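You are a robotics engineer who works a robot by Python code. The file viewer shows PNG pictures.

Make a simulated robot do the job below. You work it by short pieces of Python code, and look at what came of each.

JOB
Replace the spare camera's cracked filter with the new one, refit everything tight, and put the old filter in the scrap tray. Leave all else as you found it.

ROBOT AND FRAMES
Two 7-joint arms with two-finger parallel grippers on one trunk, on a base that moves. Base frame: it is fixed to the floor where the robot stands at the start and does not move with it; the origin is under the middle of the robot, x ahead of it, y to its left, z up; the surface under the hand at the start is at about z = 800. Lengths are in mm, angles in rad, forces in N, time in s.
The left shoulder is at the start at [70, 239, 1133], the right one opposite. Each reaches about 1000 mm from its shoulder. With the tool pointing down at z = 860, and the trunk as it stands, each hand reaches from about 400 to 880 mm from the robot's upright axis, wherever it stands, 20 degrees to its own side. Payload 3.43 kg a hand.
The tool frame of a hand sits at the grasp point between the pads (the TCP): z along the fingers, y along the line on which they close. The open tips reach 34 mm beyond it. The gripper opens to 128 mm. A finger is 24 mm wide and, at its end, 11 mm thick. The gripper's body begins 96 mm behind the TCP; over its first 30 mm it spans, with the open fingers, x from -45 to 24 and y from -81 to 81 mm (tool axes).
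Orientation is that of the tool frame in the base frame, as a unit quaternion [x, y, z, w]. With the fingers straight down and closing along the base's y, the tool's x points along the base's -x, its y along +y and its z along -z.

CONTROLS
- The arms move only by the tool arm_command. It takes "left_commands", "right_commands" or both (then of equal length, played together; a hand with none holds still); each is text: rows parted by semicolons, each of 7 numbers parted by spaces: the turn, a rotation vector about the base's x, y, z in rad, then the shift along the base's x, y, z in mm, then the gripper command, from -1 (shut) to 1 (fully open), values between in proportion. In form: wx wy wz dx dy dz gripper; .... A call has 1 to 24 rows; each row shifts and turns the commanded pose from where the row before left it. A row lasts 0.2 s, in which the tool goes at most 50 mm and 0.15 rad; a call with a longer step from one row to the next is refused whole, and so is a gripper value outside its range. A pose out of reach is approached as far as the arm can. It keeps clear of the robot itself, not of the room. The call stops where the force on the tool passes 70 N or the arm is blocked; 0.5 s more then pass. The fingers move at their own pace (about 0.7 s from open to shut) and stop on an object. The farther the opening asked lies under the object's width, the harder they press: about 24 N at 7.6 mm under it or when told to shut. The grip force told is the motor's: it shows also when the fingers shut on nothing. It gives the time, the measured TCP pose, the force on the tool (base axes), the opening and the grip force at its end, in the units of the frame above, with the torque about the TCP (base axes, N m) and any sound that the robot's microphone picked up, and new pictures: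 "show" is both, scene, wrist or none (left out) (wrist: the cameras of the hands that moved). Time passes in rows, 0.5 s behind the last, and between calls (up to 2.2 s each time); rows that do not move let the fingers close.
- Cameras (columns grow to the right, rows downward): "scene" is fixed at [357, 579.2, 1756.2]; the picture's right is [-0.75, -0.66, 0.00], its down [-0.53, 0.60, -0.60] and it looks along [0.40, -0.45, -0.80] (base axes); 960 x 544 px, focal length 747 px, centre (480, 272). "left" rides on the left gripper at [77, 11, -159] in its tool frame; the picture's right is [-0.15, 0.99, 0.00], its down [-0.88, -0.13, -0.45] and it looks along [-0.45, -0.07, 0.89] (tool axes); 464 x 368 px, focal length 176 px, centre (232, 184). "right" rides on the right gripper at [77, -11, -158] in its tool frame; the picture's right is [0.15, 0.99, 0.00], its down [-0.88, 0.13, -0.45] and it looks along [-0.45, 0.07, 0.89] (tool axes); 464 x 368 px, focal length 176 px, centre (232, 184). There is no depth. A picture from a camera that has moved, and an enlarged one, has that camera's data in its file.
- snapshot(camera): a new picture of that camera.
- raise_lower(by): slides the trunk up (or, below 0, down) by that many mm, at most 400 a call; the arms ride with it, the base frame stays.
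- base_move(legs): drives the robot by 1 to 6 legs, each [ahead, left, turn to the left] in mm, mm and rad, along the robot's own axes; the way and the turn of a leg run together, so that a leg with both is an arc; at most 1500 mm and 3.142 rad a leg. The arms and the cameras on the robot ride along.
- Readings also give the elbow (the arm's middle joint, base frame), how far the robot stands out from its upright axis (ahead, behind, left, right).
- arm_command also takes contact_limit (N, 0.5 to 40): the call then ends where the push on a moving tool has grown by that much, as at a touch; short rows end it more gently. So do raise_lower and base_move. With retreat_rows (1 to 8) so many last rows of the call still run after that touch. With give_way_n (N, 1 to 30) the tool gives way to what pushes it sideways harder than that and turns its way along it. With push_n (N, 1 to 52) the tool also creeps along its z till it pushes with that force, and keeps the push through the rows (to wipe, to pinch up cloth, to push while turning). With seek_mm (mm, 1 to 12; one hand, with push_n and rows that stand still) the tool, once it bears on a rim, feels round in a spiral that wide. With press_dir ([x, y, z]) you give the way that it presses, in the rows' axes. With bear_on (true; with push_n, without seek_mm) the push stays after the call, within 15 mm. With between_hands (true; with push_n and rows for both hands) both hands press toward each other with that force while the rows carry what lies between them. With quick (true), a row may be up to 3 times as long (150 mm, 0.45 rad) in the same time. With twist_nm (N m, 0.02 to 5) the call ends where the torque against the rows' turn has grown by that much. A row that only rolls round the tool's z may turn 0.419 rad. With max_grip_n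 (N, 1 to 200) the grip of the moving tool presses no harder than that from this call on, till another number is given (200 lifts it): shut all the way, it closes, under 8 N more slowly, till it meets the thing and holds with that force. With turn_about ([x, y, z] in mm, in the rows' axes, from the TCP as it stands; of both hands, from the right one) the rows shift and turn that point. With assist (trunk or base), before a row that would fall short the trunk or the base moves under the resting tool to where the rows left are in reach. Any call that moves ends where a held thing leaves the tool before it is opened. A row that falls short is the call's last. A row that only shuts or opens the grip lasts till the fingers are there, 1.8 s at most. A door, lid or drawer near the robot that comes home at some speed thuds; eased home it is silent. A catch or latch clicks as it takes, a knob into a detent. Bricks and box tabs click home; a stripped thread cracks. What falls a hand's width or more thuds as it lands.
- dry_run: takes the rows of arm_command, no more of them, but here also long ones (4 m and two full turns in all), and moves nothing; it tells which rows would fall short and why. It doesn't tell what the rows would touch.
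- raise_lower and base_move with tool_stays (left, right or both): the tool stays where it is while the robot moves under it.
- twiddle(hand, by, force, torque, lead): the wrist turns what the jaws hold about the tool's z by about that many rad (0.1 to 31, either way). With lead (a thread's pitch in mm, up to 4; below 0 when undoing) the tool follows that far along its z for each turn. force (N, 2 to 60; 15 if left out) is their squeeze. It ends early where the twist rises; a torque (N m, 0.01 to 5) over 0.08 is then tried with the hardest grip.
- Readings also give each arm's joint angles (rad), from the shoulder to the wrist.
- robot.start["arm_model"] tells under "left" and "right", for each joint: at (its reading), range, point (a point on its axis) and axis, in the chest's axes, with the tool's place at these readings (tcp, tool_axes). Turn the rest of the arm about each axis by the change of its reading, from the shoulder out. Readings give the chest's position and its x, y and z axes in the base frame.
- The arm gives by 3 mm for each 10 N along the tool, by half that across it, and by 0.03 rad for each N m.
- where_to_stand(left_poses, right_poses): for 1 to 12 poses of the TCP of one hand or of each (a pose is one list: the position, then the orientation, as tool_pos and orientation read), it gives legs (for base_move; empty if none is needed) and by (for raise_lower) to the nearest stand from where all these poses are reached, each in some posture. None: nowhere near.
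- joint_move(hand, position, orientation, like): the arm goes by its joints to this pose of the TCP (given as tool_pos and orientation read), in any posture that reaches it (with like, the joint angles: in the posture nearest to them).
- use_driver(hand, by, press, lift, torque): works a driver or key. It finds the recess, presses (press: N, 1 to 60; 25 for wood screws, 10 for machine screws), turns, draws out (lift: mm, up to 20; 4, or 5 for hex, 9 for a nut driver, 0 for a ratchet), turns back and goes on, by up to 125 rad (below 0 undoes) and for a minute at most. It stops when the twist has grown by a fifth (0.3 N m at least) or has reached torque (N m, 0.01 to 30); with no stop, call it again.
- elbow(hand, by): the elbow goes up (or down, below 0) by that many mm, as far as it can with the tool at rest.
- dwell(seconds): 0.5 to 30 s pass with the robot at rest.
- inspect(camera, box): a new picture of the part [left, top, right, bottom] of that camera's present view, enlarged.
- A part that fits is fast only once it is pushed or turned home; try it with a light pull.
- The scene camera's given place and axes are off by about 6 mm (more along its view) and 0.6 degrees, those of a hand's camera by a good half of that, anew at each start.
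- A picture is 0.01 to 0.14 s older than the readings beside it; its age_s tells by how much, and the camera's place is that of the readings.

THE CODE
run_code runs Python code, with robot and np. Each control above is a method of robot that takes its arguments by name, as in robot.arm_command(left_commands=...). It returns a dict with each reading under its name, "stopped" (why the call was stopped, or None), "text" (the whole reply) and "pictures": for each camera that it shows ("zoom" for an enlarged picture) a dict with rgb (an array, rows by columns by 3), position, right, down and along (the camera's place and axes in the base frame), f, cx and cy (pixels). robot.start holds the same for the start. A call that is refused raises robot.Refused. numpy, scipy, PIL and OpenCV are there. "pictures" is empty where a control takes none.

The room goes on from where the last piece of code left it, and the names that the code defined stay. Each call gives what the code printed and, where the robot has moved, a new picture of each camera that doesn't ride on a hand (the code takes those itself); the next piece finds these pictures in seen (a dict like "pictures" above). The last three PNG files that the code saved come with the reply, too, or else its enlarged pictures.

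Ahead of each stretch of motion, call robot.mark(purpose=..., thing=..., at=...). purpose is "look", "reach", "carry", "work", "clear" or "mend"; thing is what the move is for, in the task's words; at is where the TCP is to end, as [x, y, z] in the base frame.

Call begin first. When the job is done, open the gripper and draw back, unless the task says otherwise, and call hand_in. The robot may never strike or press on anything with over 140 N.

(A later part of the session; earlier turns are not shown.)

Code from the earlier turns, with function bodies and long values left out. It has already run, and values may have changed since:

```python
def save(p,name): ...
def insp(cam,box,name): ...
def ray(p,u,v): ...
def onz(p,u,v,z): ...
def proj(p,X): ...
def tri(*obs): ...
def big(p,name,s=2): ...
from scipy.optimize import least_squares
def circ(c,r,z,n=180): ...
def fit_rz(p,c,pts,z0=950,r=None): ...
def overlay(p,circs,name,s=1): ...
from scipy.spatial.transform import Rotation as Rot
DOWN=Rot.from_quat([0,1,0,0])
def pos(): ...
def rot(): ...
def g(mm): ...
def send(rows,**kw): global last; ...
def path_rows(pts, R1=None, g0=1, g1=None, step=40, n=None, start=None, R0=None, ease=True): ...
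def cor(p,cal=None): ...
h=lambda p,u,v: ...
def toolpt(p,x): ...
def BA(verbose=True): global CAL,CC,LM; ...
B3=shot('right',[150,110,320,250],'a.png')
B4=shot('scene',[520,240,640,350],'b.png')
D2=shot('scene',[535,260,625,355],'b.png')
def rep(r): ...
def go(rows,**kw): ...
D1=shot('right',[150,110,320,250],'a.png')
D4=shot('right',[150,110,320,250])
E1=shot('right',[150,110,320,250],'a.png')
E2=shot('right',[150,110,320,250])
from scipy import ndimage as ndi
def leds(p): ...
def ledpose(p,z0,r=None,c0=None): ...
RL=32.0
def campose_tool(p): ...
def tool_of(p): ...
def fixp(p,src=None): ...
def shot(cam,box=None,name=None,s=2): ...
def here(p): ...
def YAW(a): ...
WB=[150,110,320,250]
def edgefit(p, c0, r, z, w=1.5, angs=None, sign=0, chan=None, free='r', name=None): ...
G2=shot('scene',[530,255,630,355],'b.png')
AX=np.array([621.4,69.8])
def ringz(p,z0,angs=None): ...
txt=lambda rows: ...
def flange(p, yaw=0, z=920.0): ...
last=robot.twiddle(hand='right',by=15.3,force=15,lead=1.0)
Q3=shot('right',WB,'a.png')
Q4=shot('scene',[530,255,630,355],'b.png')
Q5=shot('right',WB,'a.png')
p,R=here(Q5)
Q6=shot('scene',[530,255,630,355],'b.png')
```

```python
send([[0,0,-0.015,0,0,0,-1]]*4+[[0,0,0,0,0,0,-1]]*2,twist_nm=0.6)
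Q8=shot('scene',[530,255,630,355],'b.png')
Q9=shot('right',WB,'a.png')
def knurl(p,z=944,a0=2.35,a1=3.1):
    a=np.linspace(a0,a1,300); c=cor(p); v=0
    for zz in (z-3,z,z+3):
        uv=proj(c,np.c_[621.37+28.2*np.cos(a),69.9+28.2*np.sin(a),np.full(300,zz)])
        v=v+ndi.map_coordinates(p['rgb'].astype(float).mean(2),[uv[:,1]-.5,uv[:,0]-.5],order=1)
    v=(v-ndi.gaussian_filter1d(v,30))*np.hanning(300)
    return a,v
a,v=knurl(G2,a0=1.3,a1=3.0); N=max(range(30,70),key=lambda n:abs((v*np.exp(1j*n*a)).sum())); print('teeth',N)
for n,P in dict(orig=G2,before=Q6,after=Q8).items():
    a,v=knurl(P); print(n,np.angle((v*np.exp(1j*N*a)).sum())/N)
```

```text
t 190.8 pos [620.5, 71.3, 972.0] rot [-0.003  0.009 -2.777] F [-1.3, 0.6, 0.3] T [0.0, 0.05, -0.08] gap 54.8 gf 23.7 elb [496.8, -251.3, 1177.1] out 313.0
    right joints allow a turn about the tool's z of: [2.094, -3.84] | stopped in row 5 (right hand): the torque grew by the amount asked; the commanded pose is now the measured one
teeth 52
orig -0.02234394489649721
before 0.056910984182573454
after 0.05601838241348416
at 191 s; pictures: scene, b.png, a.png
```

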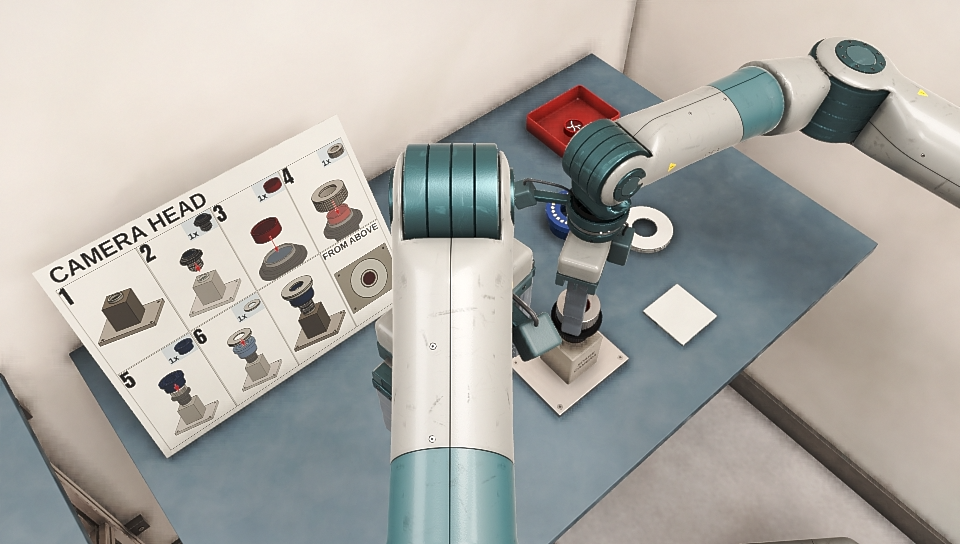

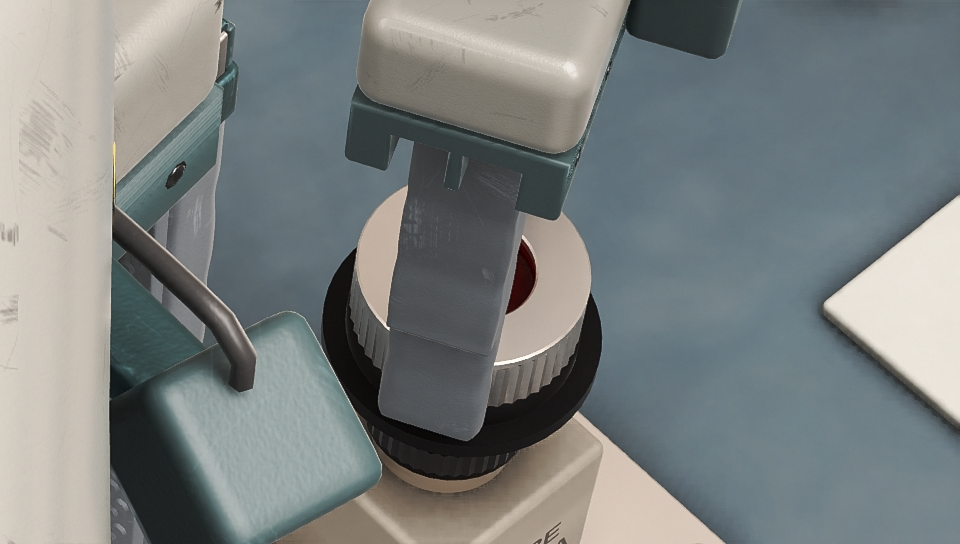

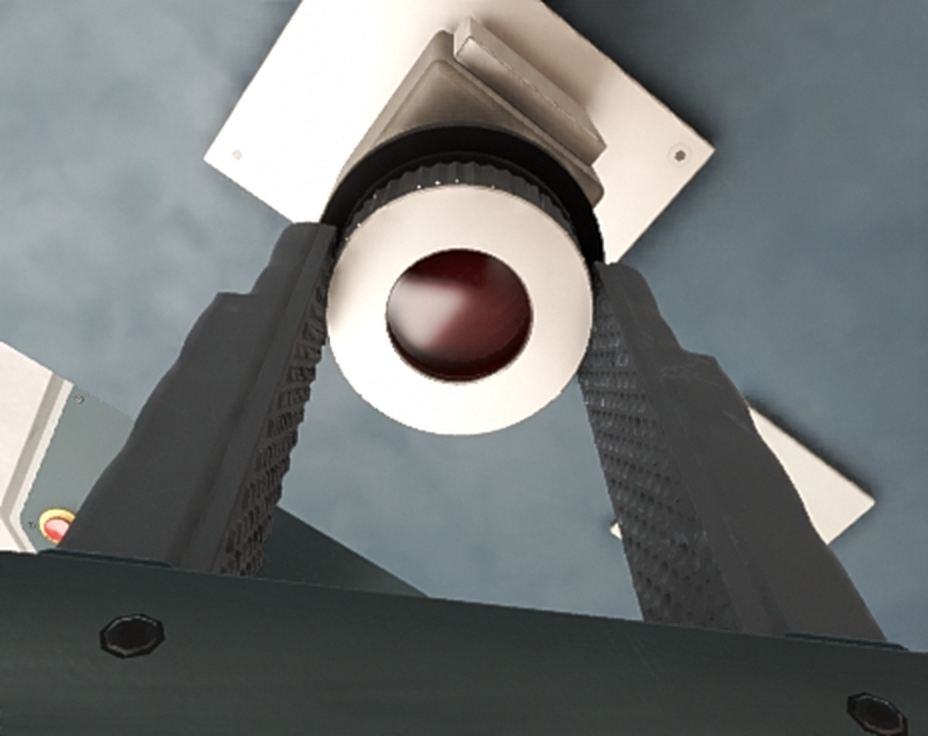

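```python
robot.mark(purpose='clear',thing="the knurled ring",at=list(pos()))
go([[0,0,0,0,0,0,g(76)]])
R1_=shot('right',WB); p,R=here(R1_)
SL=np.array([780.2,-146.0])
robot.mark(purpose='reach',thing="the blue ring light",at=[*SL,853])
rows=path_rows([[p[0],p[1],1025],[740,-110,1000],[*SL,930],[*SL,854]],None,g0=g(90),g1=g(104),n=22,start=p)
W=(DOWN*R.inv()).as_rotvec(); print(W); wt=np.array([0.4]+[1]*19+[0.4,0]); wt/=wt.sum(); print(np.linalg.norm(W)*wt.max())
for r,w in zip(rows,wt): r[:3]=list(W*w)
assert W[2]>0
go(rows)
R2=shot('right',WB,'a.png'); x=ledpose(R2,838,RL)
R3=shot('scene',[530,255,630,355],'b.png'); ringz(R3,952.5,np.linspace(1.9,5.6,50))
R4=shot('left',[90,140,160,195],'c.png')
```

```text
t 191.4 pos [621.0, 69.8, 972.6] rot [-0.006  0.006 -2.775] F [0.9, -0.6, -0.1] T [0.01, 0.01, 0.02] gap 75.6 gf 0.0 elb [496.8, -251.3, 1177.1] out 313.0
    right_mean force: [-0.84, 0.21, 0.42] | right joints allow a turn about the tool's z of: [2.094, -3.84]
[ 0.006 -0.006  2.776]
0.14022500411653316
t 196.5 pos [781.0, -146.7, 853.7] rot [ 0.     0.008 -0.004] F [0.4, 0.4, 0.6] T [-0.03, 0.02, -0.01] gap 103.6 gf 0.1 elb [488.1, -323.3, 1102.7] out 398.0
    right joints allow a turn about the tool's z of: [5.585, -0.349]
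n 24 24 pose [ 780.807 -145.755  836.667    0.003    0.003    0.099   31.   ] rms 0.06 rel tcp [ -0.54   0.31 -16.64]
circle [621.36  69.88  28.04 952.5 ] med res 0.03 rel [-159.64  216.58   98.8 ] in tool [161.29 215.94 -97.52]
  on axis [621.35  69.89 952.51]
at 196 s; pictures: scene, a.png, b.png, c.png
```

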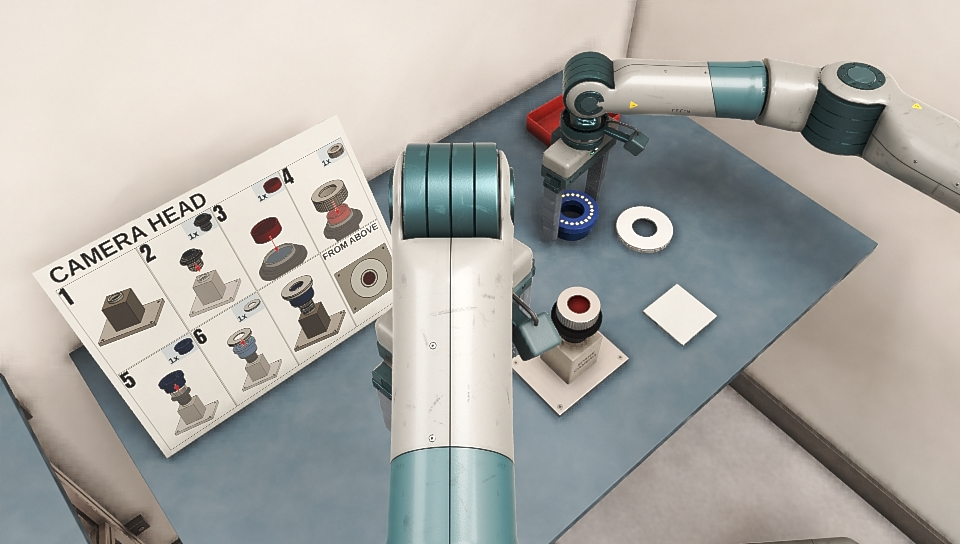

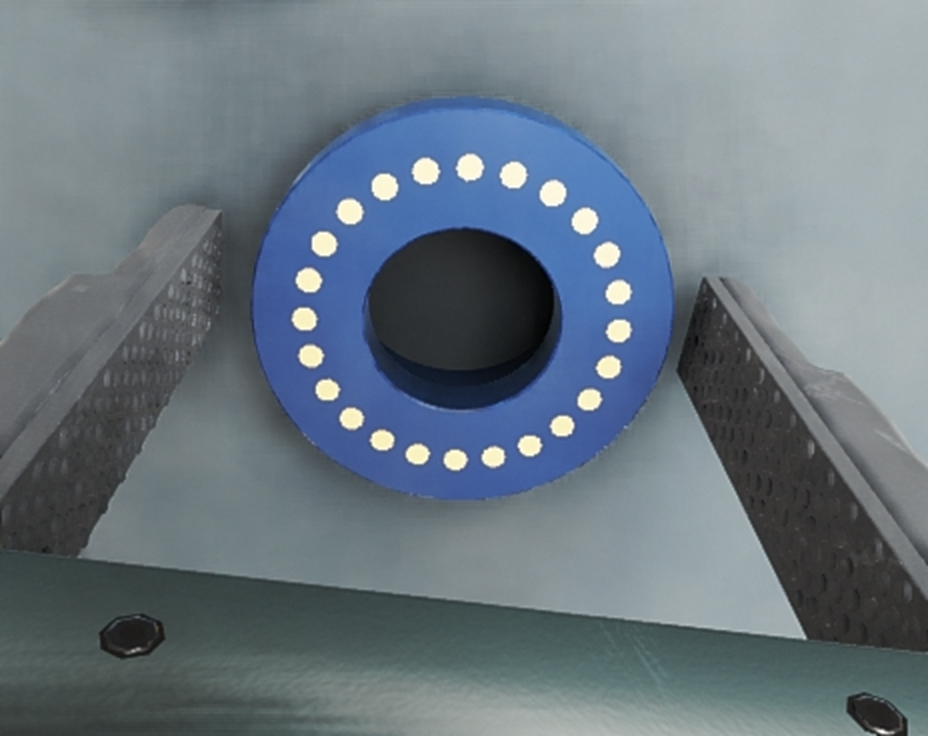

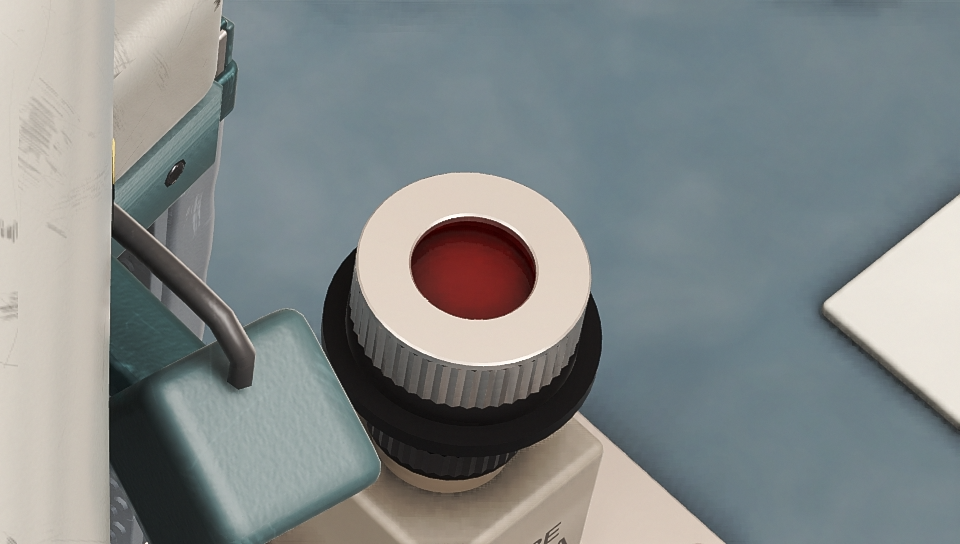

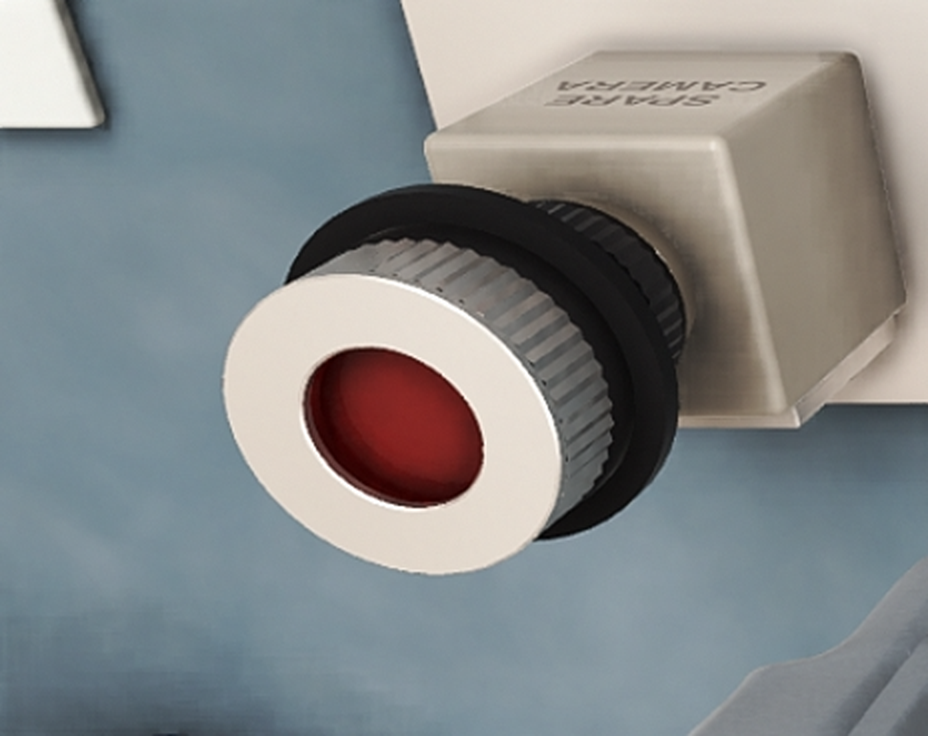

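```python
robot.mark(purpose='reach',thing="the blue ring light",at=[*SL,853])
go([[0,-0.006,0,-0.6,0.4,-0.3,g(98)],[0,0,0,0,0,0,-1],[0,0,0,0,0,0,-1]],max_grip_n=200)
S1=shot('right',WB); x=ledpose(S1,838,RL); p,R=here(S1); rel=x[:3]-S1['tcp']
T=np.r_[AX-rel[:2],1012.5]; print(T)
robot.mark(purpose='carry',thing="the blue ring light, onto the lens",at=[T[0],T[1],965.7-rel[2]])
go(path_rows([[p[0],p[1],950],[700,-50,1050],[T[0],T[1],1050],T],Rot.from_rotvec([0,0,0.015])*R,g0=-1,step=38,start=p,R0=R))
S2=shot('right',WB,'a.png'); print(S2['tcp']); ledpose(S2,996,RL)
S3=shot('scene',[520,240,640,350],'b.png'); ledpose(S3,S2['tcp'][2]+rel[2]+1,c0=AX)
```

```text
t 197.3 pos [781.1, -146.6, 853.5] rot [0.002 0.002 0.   ] F [-1.1, -0.9, 0.8] T [0.07, 0.02, 0.02] gap 84.2 gf 24.1 elb [487.1, -328.0, 1101.3] out 400.0
    right_mean force: [0.1, -0.08, 0.21] | right joints allow a turn about the tool's z of: [5.411, -0.349]
n 24 24 pose [ 780.801 -146.539  837.195   -0.001    0.003    0.097   31.   ] rms 0.06 rel tcp [ -0.18  -0.15 -16.39]
[ 621.583   69.955 1012.5  ]
t 200.9 pos [619.2, 70.3, 1012.6] rot [0.002 0.002 0.016] F [-0.9, 0.0, -1.0] T [-0.02, 0.01, -0.01] gap 84.2 gf 24.0 elb [490.4, -244.8, 1206.2] out 312.0
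    right joints allow a turn about the tool's z of: [5.411, -1.047]
[ 620.02    70.037 1013.586]
n 24 24 pose [619.871  69.928 997.221   0.004   0.003   0.114  31.   ] rms 0.06 rel tcp [ -0.15  -0.11 -16.36]
n 13 25 pose [  621.174    70.41  11602.84      0.061     0.014     0.003    34.27 ] rms 0.69 rel tcp [    1.97     0.11 10590.24]
at 201 s; pictures: scene, a.png, b.png
```

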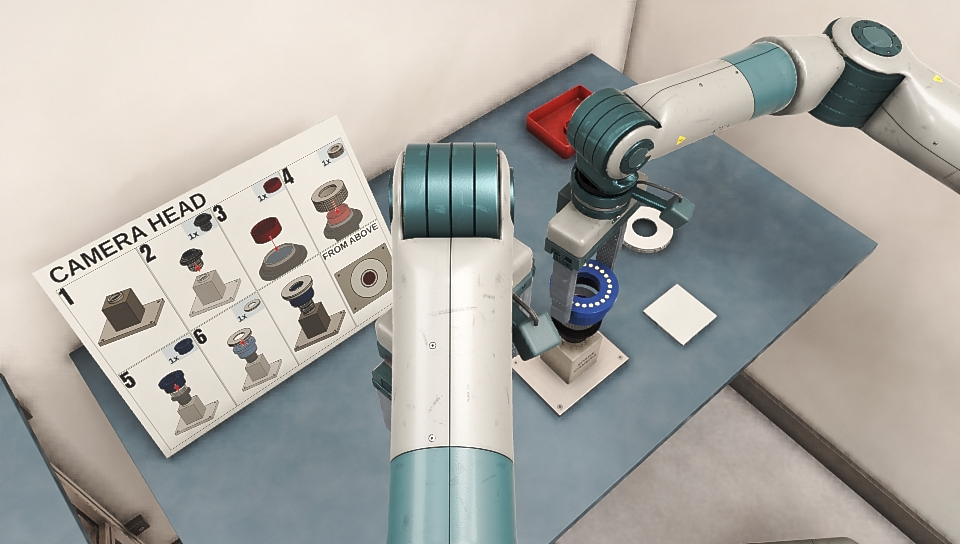

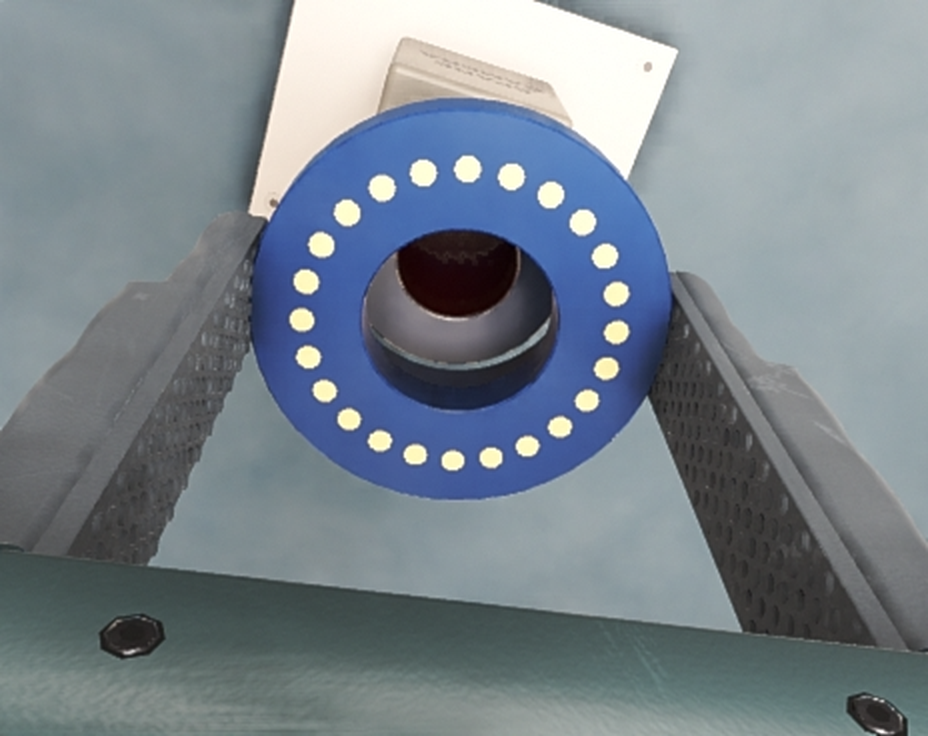

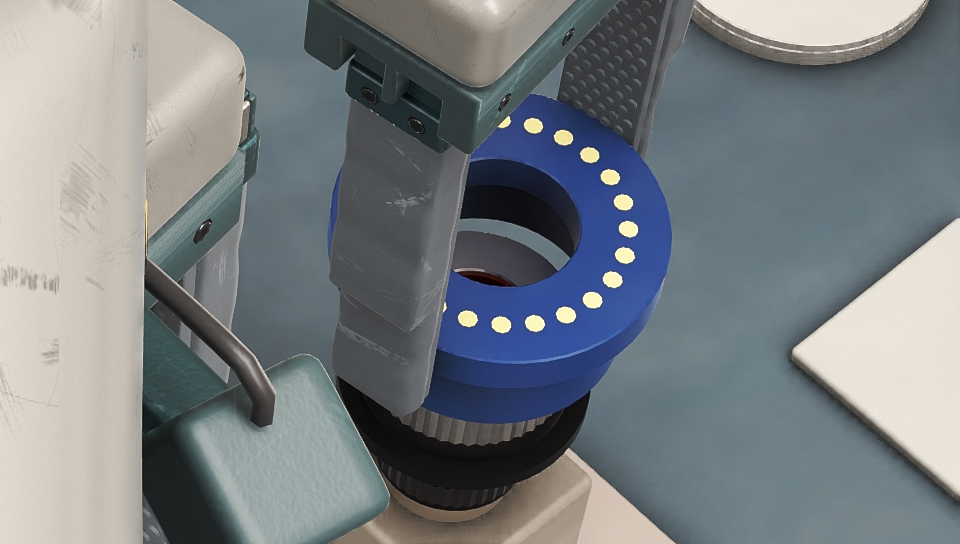

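```python
def ledxy(p,z):
    c=cor(p); Q=np.array([onz(c,u,v,z) for u,v in leds(p)])[:,:2]
    s=least_squares(lambda y:np.linalg.norm(Q-y[:2],axis=1)-y[2],[*AX,32],loss='cauchy',f_scale=0.08); 
    o=np.array(c['position']); d=np.r_[s.x[:2],z]-o; t=((np.array([621.37,69.9])-o[:2])@d[:2])/(d[:2]@d[:2])
    print('led',len(Q),s.x.round(2),'on axis',(o+t*d).round(2)); return s.x
ledxy(D2,965.7); ledxy(S3,997); ledxy(S3,998)
ah=np.linspace(-1.4,1.4,40)
for P in (E1,E2,S2): edgefit(P,AX,14.8,951.5,sign=1,angs=ah,w=2.0)
```

```text
led 24 [621.52  69.55  32.14] on axis [621.34  69.89 966.24]
led 13 [619.44  68.84  32.11] on axis [619.42  68.87 997.05]
led 13 [619.09  69.49  32.07] on axis [619.42  68.87 997.05]
circle [621.47  69.66  14.92 951.5 ] med res 0.04 rel [  1.53   0.17 -27.7 ] in tool [-1.64  0.1  27.7 ]
circle [621.41  70.63  14.95 951.5 ] med res 0.05 rel [  1.75  -0.06 -28.74] in tool [-1.87 -0.02 28.73]
circle [622.31  70.42  14.9  951.5 ] med res 0.06 rel [  2.29   0.39 -62.09] in tool [-2.31  0.2  62.09]
at 201 s; pictures: none, as the robot has not moved
```

```python
send([[-0.001,-0.002,0,2.2,0.4,-1.5,-1],[0,0,0,0,0,-2,-1]]+[[0,0,0,0,0,-2,-1]]*2+[[0,0,0,0,0,-4,-1]]*4+[[0,0,0,0,0,-1.5,-1]]*7,contact_limit=6)
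S4=shot('right',WB,'a.png'); print(S4['tcp']); ledpose(S4,S4['tcp'][2]-16.4,RL); edgefit(S4,AX,14.8,951.5,sign=1,angs=ah,w=2.0)
S5=shot('scene',[520,240,640,350],'b.png'); ledxy(S5,S4['tcp'][2]-16)
```

```text
t 204.1 pos [622.3, 71.6, 987.4] rot [-0.004 -0.002  0.018] F [-1.8, -1.3, -0.4] T [-0.07, 0.02, 0.0] gap 84.0 gf 23.6 elb [496.3, -241.3, 1187.7] out 312.0
    right joints allow a turn about the tool's z of: [5.411, -1.047] | stopped in row 13 (right hand): the force on the tool changed by as much as was asked; the commanded pose now lies on the row's line, as far along as the tool got
[624.342  69.133 986.119]
n 24 24 pose [624.326  68.884 969.706   0.      0.022   0.108  31.   ] rms 0.08 rel tcp [ -0.02  -0.25 -16.41]
circle [623.18  68.89  15.11 951.5 ] med res 0.05 rel [ -1.17  -0.24 -34.62] in tool [ 1.17 -0.07 34.62]
led 13 [622.37  69.23  31.98] on axis [621.87  70.17 971.59]
at 204 s; pictures: scene, a.png, b.png
```

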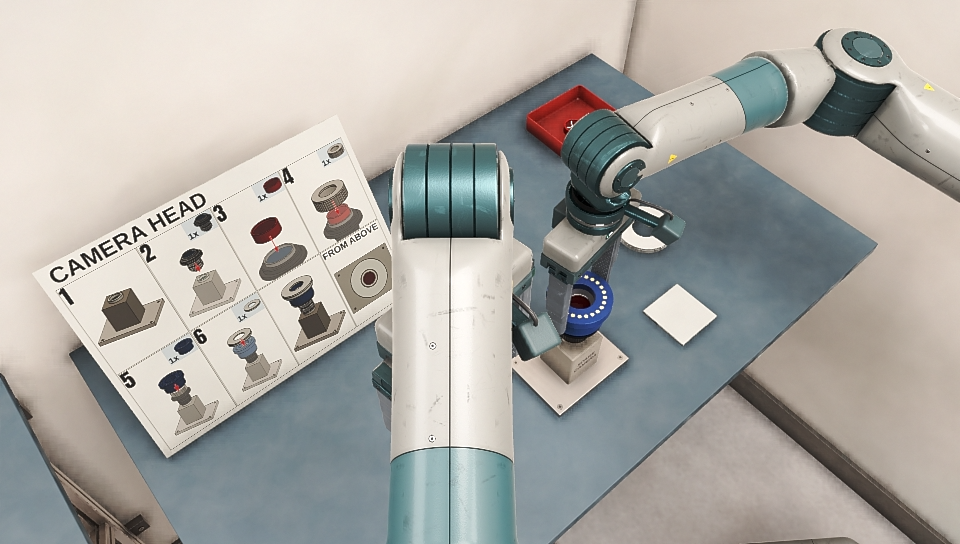

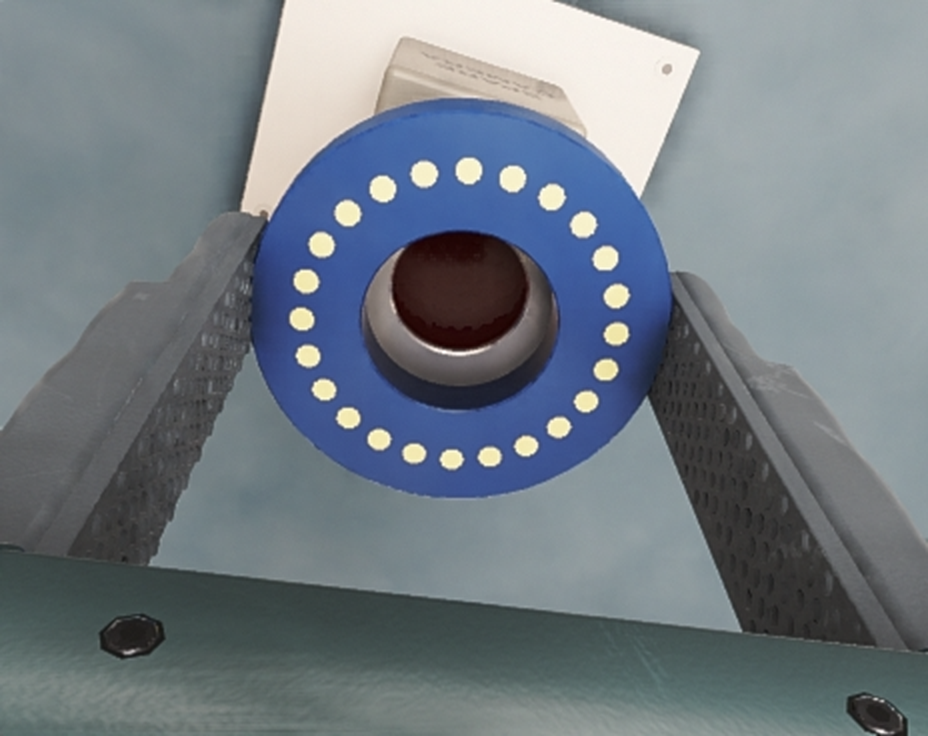

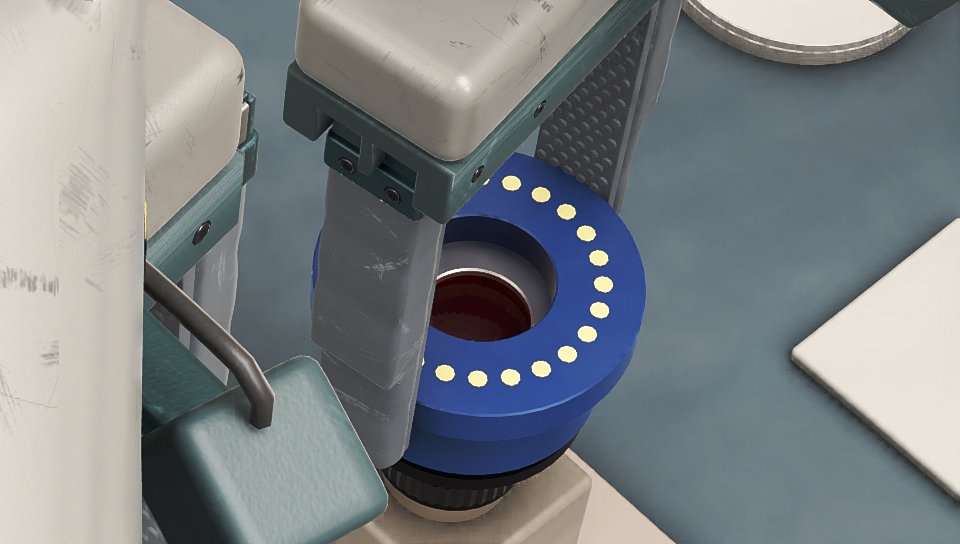

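```python
robot.mark(purpose='work',thing="the blue ring light: press it home",at=[*AX,981.5])
send([[0.002,0.001,0,-0.8,-0.3,0,-1]]+[[0,0,0,0,0,-1.0,-1]]*14,contact_limit=22)
S6=shot('right',WB,'a.png'); print(S6['tcp']); ledpose(S6,S6['tcp'][2]-16,RL); edgefit(S6,AX,14.8,951.5,sign=1,angs=ah,w=2.0)
S7=shot('scene',[520,240,640,350],'b.png'); ledxy(S7,966.2)
```

```text
t 207.4 pos [622.5, 70.5, 980.6] rot [-0.002 -0.002  0.018] F [0.0, -4.7, 15.2] T [-0.14, 0.08, 0.07] gap 83.9 gf 23.7 elb [497.9, -243.9, 1187.8] out 312.0
    right joints allow a turn about the tool's z of: [4.887, -1.047] | heard: snap
[622.025  69.937 982.224]
n 24 24 pose [622.023  69.723 966.417  -0.      0.001   0.098  31.   ] rms 0.06 rel tcp [ -0.    -0.21 -15.81]
circle [622.51  69.75  15.02 951.5 ] med res 0.05 rel [  0.48  -0.18 -30.72] in tool [-0.45 -0.09 30.72]
led 13 [621.37  70.09  32.17] on axis [621.45  69.94 965.97]
at 207 s; pictures: scene, a.png, b.png
```

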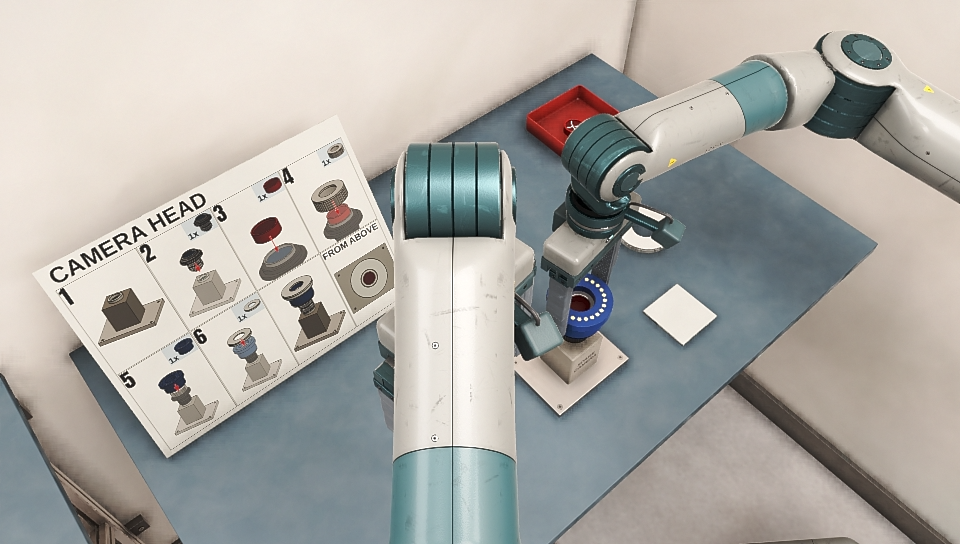

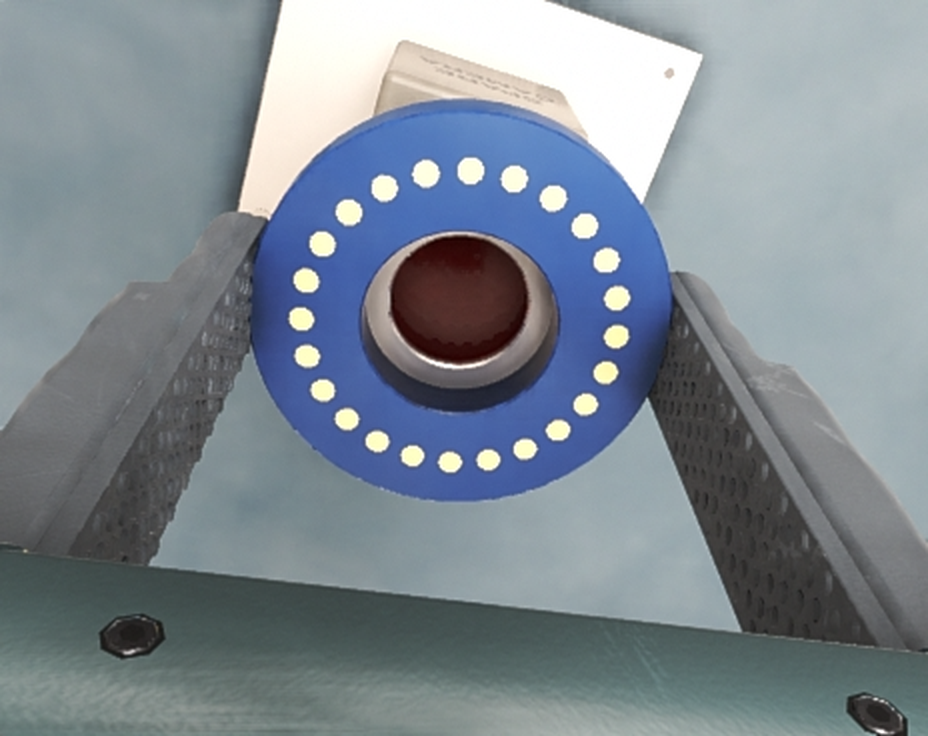

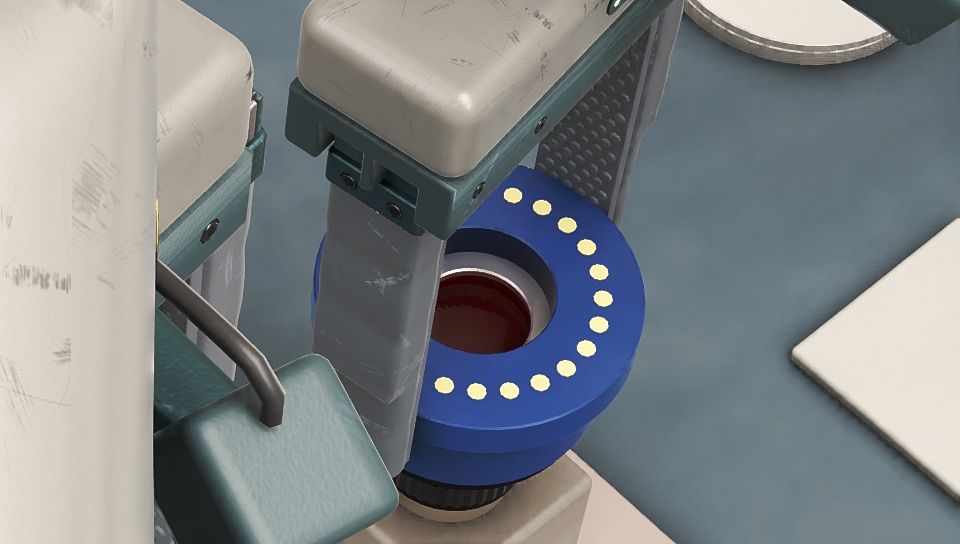

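```python
robot.mark(purpose='work',thing="the blue ring light: check with a light pull",at=[*AX,982.5])
send([[0,0,0,0,0,3,-1],[0,0,0,0,0,3,-1],[0,0,0,0,0,2.5,-1],[0,0,0,0,0,1.5,-1]]+[[0,0,0,0,0,0,-1]]*2)
S8=shot('scene',[520,240,640,350],'b.png'); ledxy(S8,966.2)
```

```text
t 208.6 pos [622.6, 70.5, 980.6] rot [-0.002 -0.002  0.018] F [-1.1, -2.7, -5.8] T [-0.02, -0.09, 0.04] gap 83.9 gf 23.9 elb [496.4, -243.8, 1186.3] out 312.0
    right_mean force: [-1.2, -4.27, -4.5] | right joints allow a turn about the tool's z of: [5.411, -1.047]
led 13 [621.42  70.06  32.15] on axis [621.47  69.95 966.04]
at 209 s; pictures: scene, b.png
```

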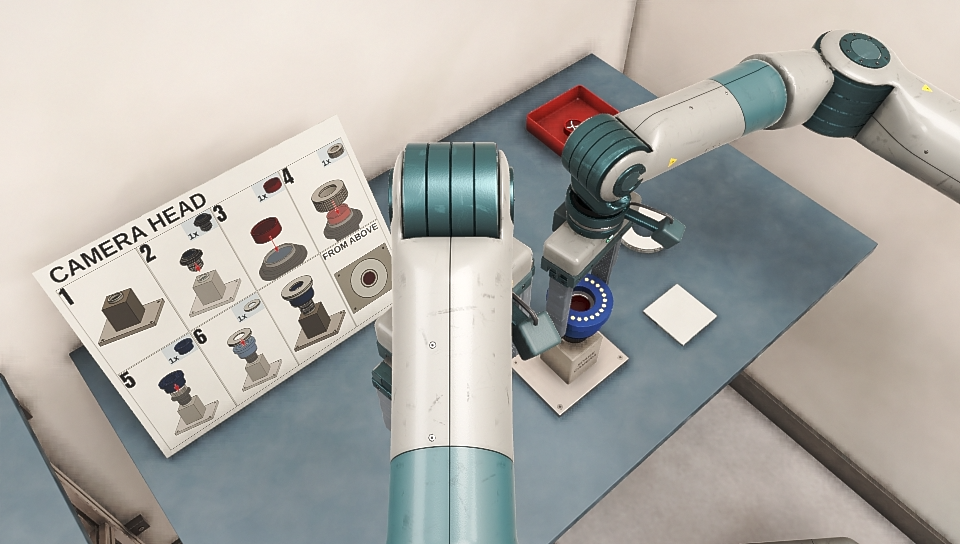

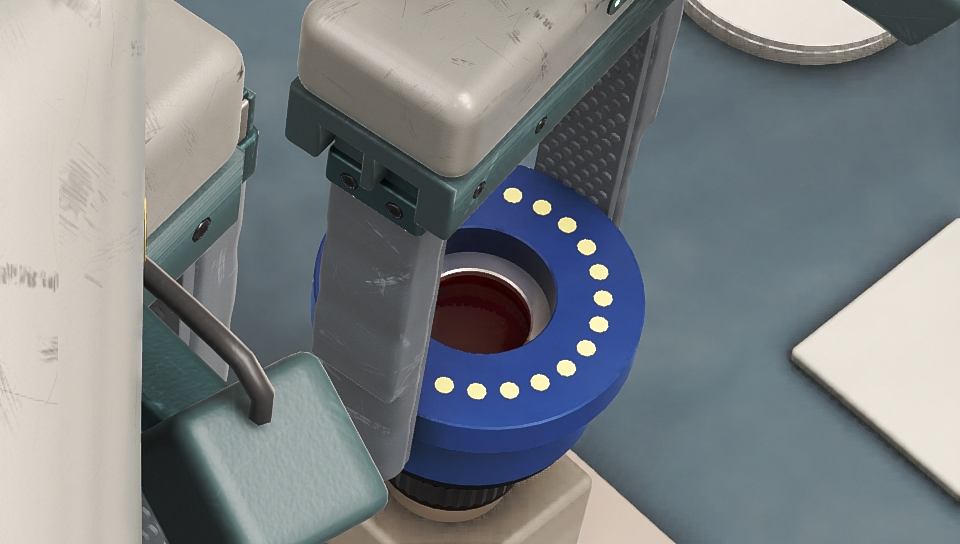

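```python
robot.mark(purpose='clear',thing="the blue ring light",at=list(pos()))
go([[0,0,0,0,-1,-1.5,g(108)],[0,0,0,0,0,0,g(108)]])
U0=shot('right',WB); p,R=here(U0)
xd=edgefit(D4,[679,-214.5],46.2,810,sign=-1,free='z',w=2.5,angs=np.linspace(-2.2,2.2,60))
SD=np.array([679.0,-214.8])
robot.mark(purpose='reach',thing="the white diffuser",at=[*SD,836])
go(path_rows([[p[0],p[1],1038],[660,-100,1030],[*SD,915],[*SD,840]],DOWN,g0=g(108),g1=g(112),step=42,start=p,R0=R))
U1=shot('right',WB); print(U1['tcp']); ad=np.linspace(-2.2,2.2,60)
x=edgefit(U1,SD,46.2,810,sign=-1,free='z',w=2.5,angs=ad,name='a.png')
print('as first gripped'); edgefit(D1,[679,-214.5],46.2,810,sign=-1,free='z',w=2.5,angs=ad)
U2=shot('scene',[535,260,625,355],'b.png'); ledxy(U2,966.2); ledpose(U2,966.2); ledpose(D2,966.2)
```

```text
t 209.4 pos [622.5, 70.3, 980.7] rot [-0.002  0.     0.018] F [0.7, 0.9, 0.2] T [-0.05, -0.02, -0.02] gap 108.1 gf 0.1 elb [494.0, -245.0, 1188.9] out 312.0
    right joints allow a turn about the tool's z of: [5.411, -1.047]
circle [ 678.86 -214.76   46.2   808.43] med res 0.05 rel [  0.19  -0.46 -26.31] in tool [-0.23 -0.43 26.31]
t 212.9 pos [678.7, -214.7, 840.7] rot [0.    0.002 0.   ] F [-0.5, -0.5, 0.3] T [0.04, 0.0, 0.02] gap 112.1 gf 0.0 elb [437.2, -458.8, 1101.2] out 531.0
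    right joints allow a turn about the tool's z of: [5.236, -0.698]
[ 678.859 -215.858  840.033]
circle [ 679.16 -215.78   46.2   808.96] med res 0.1 rel [  0.3    0.08 -31.07] in tool [-0.31  0.09 31.07]
as first gripped
circle [ 679.11 -214.84   46.2   808.27] med res 0.1 rel [ -0.03  -0.11 -26.45] in tool [ 0.01 -0.08 26.45]
led 24 [621.36  70.01  32.13] on axis [621.41  69.92 966.06]
n 24 24 pose [ 621.343   70.07  9025.327   -0.001    0.001    0.098   32.129] rms 0.05 rel tcp [ -57.36  284.77 8184.63]
n 24 24 pose [  621.33     69.917 -4790.241     0.001    -0.        0.118    32.128] rms 0.05 rel tcp [    8.23   324.32 -5675.84]
at 213 s; pictures: scene, a.png, b.png
```

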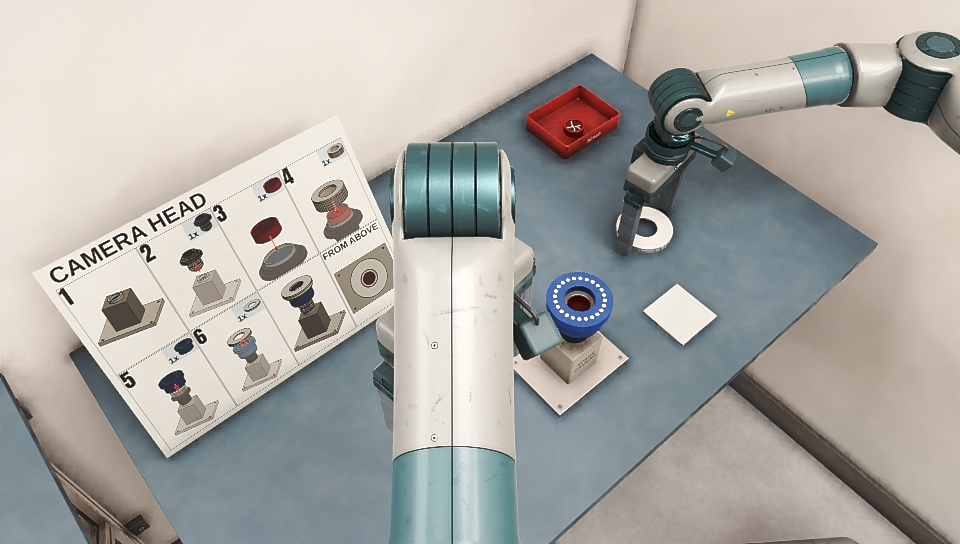

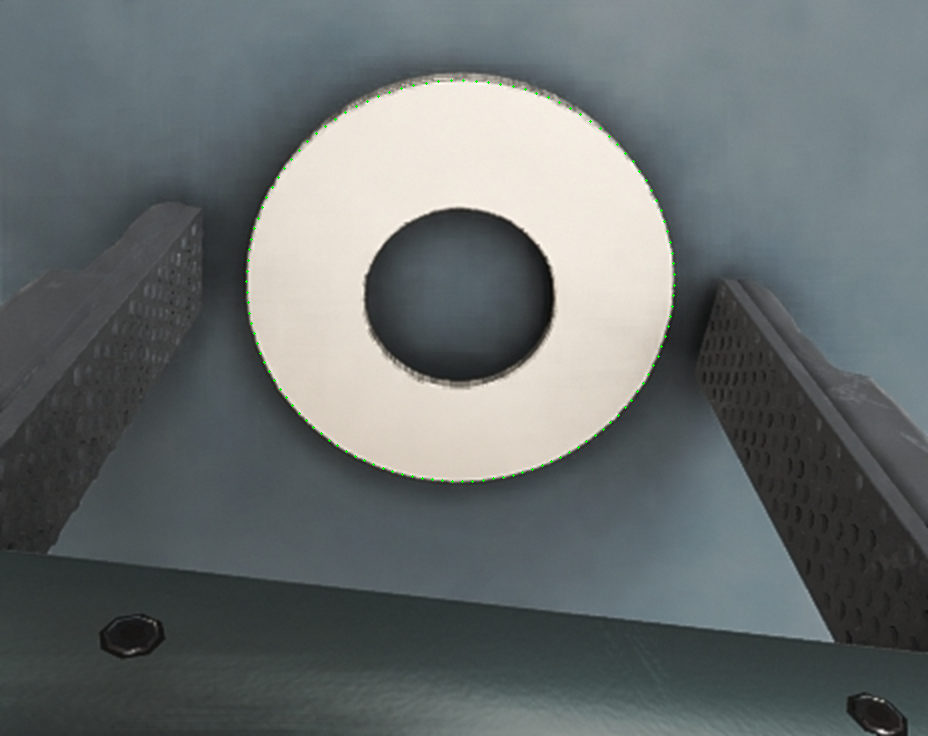

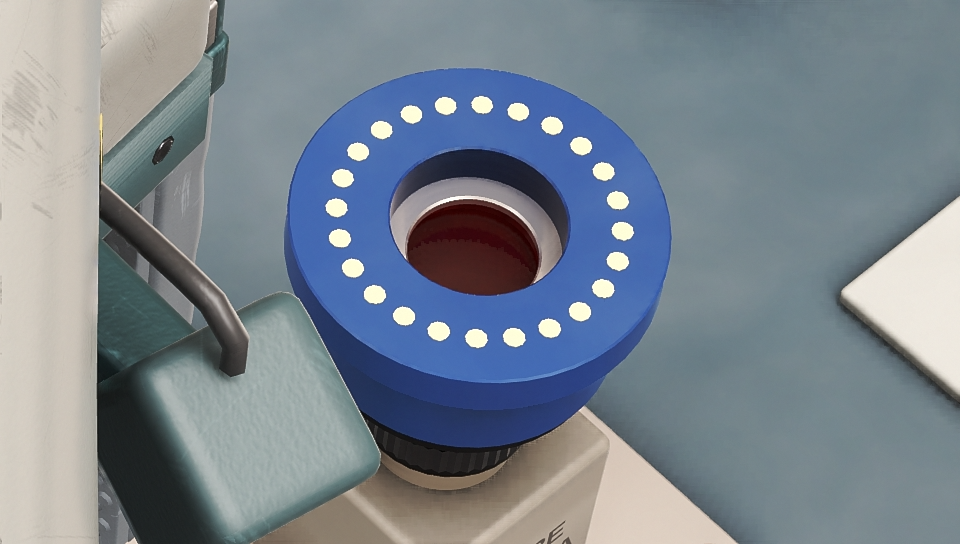

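```python
robot.mark(purpose='reach',thing="the white diffuser",at=[*SD,835.6])
go([[0,-0.001,0,0.3,0.1,-3,g(108)],[0,0,0,0,0,-1.6,g(104)],[0,0,0,0,0,0,g(104)],[0,0,0,0,0,0,-1],[0,0,0,0,0,0,-1]])
V1=shot('right',WB); x=edgefit(V1,SD,46.2,809,sign=-1,free='z',w=2.5,angs=ad); p,R=here(V1); rel=np.r_[x[:2],x[3]]-V1['tcp']
assert 88<last['right_finger_gap']<95
T=np.r_[AX-rel[:2],1007]; print(T)
robot.mark(purpose='carry',thing="the white diffuser, onto the ring light",at=[T[0],T[1],996])
go(path_rows([[p[0],p[1],925],[655,-85,1042],[T[0],T[1],1044],T],None,g0=-1,step=40,start=p,R0=R))
V2=shot('right',WB,'a.png'); print(V2['tcp'])
for n,P,z in [('seated',B3,969.5),('now',V2,980.5)]:
    print(n); edgefit(P,AX,46.2,z,sign=-1,free='z',w=2.5,angs=np.linspace(-1.4,1.4,60)); edgefit(P,AX,14.8,951.5,sign=1,angs=ah,w=2.0)
V3=shot('scene',[520,240,640,350],'b.png')
ae=np.linspace(2.9,5.0,50)
edgefit(B4,AX,46.3,970.3,sign=-1,angs=ae,w=2); edgefit(V3,AX,46.3,V2['tcp'][2]-26,sign=-1,angs=ae,w=2.5)
```

```text
t 214.4 pos [679.7, -215.4, 835.8] rot [ 0.004  0.    -0.004] F [-0.8, 0.2, -0.6] T [-0.03, 0.0, 0.02] gap 91.0 gf 23.9 elb [439.9, -456.3, 1095.2] out 532.0
    right_mean force: [0.32, -0.01, -0.15] | right joints allow a turn about the tool's z of: [5.236, -0.698]
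circle [ 679.77 -215.9    46.2   808.52] med res 0.12 rel [ -0.03   0.14 -26.47] in tool [ 0.06  0.04 26.47]
[ 621.431   69.665 1007.   ]
t 218.0 pos [619.2, 72.7, 1005.9] rot [ 0.004 -0.002 -0.002] F [-1.1, 0.2, -1.0] T [0.01, 0.0, 0.0] gap 91.0 gf 23.8 elb [490.9, -243.9, 1202.1] out 312.0
    right joints allow a turn about the tool's z of: [5.411, -1.047]
[ 619.079   70.276 1004.529]
seated
circle [622.09  69.76  46.2  970.21] med res 0.07 rel [  0.1   -0.04 -26.34] in tool [ 0.03 -0.05 26.34]
circle [622.6   69.79  14.97 951.5 ] med res 0.06 rel [  0.61  -0.01 -45.05] in tool [-0.4  -0.03 45.06]
now
circle [622.82  68.81  46.2  978.95] med res 0.37 rel [  3.74  -1.46 -25.58] in tool [-3.71 -1.55 25.58]
circle [620.84  69.08  14.87 951.5 ] med res 0.09 rel [  1.76  -1.19 -53.03] in tool [-1.69 -1.39 53.03]
circle [621.02  70.04  46.39 970.3 ] med res 0.05 rel [ -0.48  -0.16 -25.2 ] in tool [ 0.63 -0.16 25.2 ]
circle [619.4   69.85  46.54 978.53] med res 0.05 rel [  0.2   -2.85 -27.37] in tool [-0.15 -2.96 27.36]
at 218 s; pictures: scene, a.png, b.png
```

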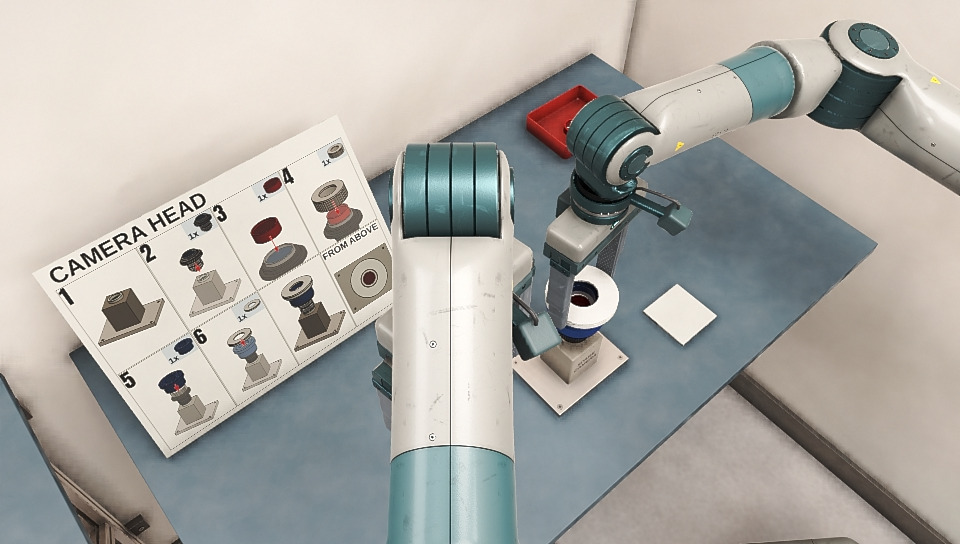

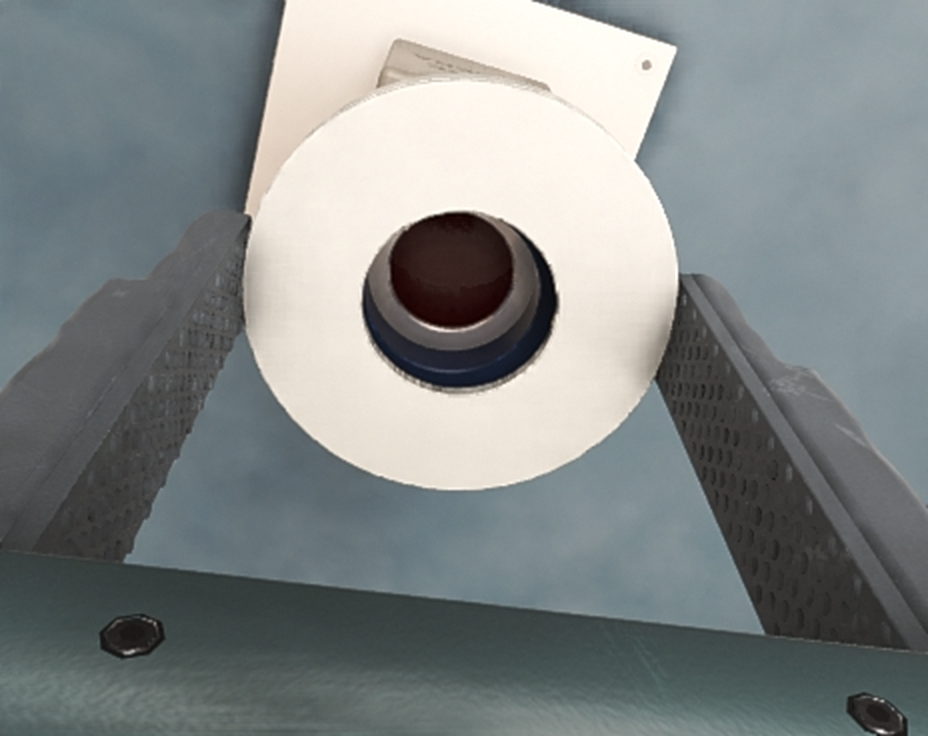

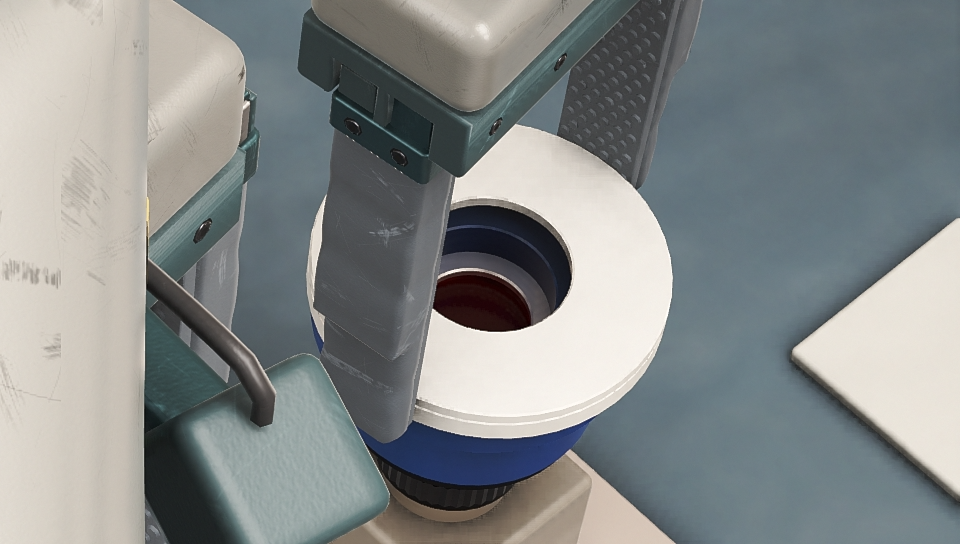

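```python
send([[-0.002,0,0,1.8,-1.1,-1,-1],[0,0,0,0,0,-0.8,-1]]+[[0,0,0,0,0,-1.0,-1]]*9,contact_limit=5)
V4=shot('right',WB,'a.png'); print(V4['tcp']); edgefit(V4,AX,14.8,951.5,sign=1,angs=ah,w=2.0)
V5=shot('scene',[520,240,640,350],'b.png'); edgefit(V5,AX,46.3,here(V4)[0][2]-26,sign=-1,angs=ae,w=2.5)
```

```text
t 220.5 pos [622.8, 70.2, 997.5] rot [ 0.004  0.    -0.004] F [-0.6, 0.3, 0.7] T [-0.04, 0.09, -0.02] gap 91.0 gf 24.1 elb [493.8, -244.1, 1195.0] out 312.0
    right joints allow a turn about the tool's z of: [5.411, -1.047]
[621.828  69.86  996.11 ]
circle [621.05  70.16  14.95 951.5 ] med res 0.05 rel [ -0.78   0.3  -44.61] in tool [ 0.82  0.1  44.61]
circle [621.64  69.42  46.33 970.6 ] med res 0.05 rel [ -1.16  -0.78 -26.9 ] in tool [ 1.16 -0.9  26.9 ]
at 221 s; pictures: scene, a.png, b.png
```

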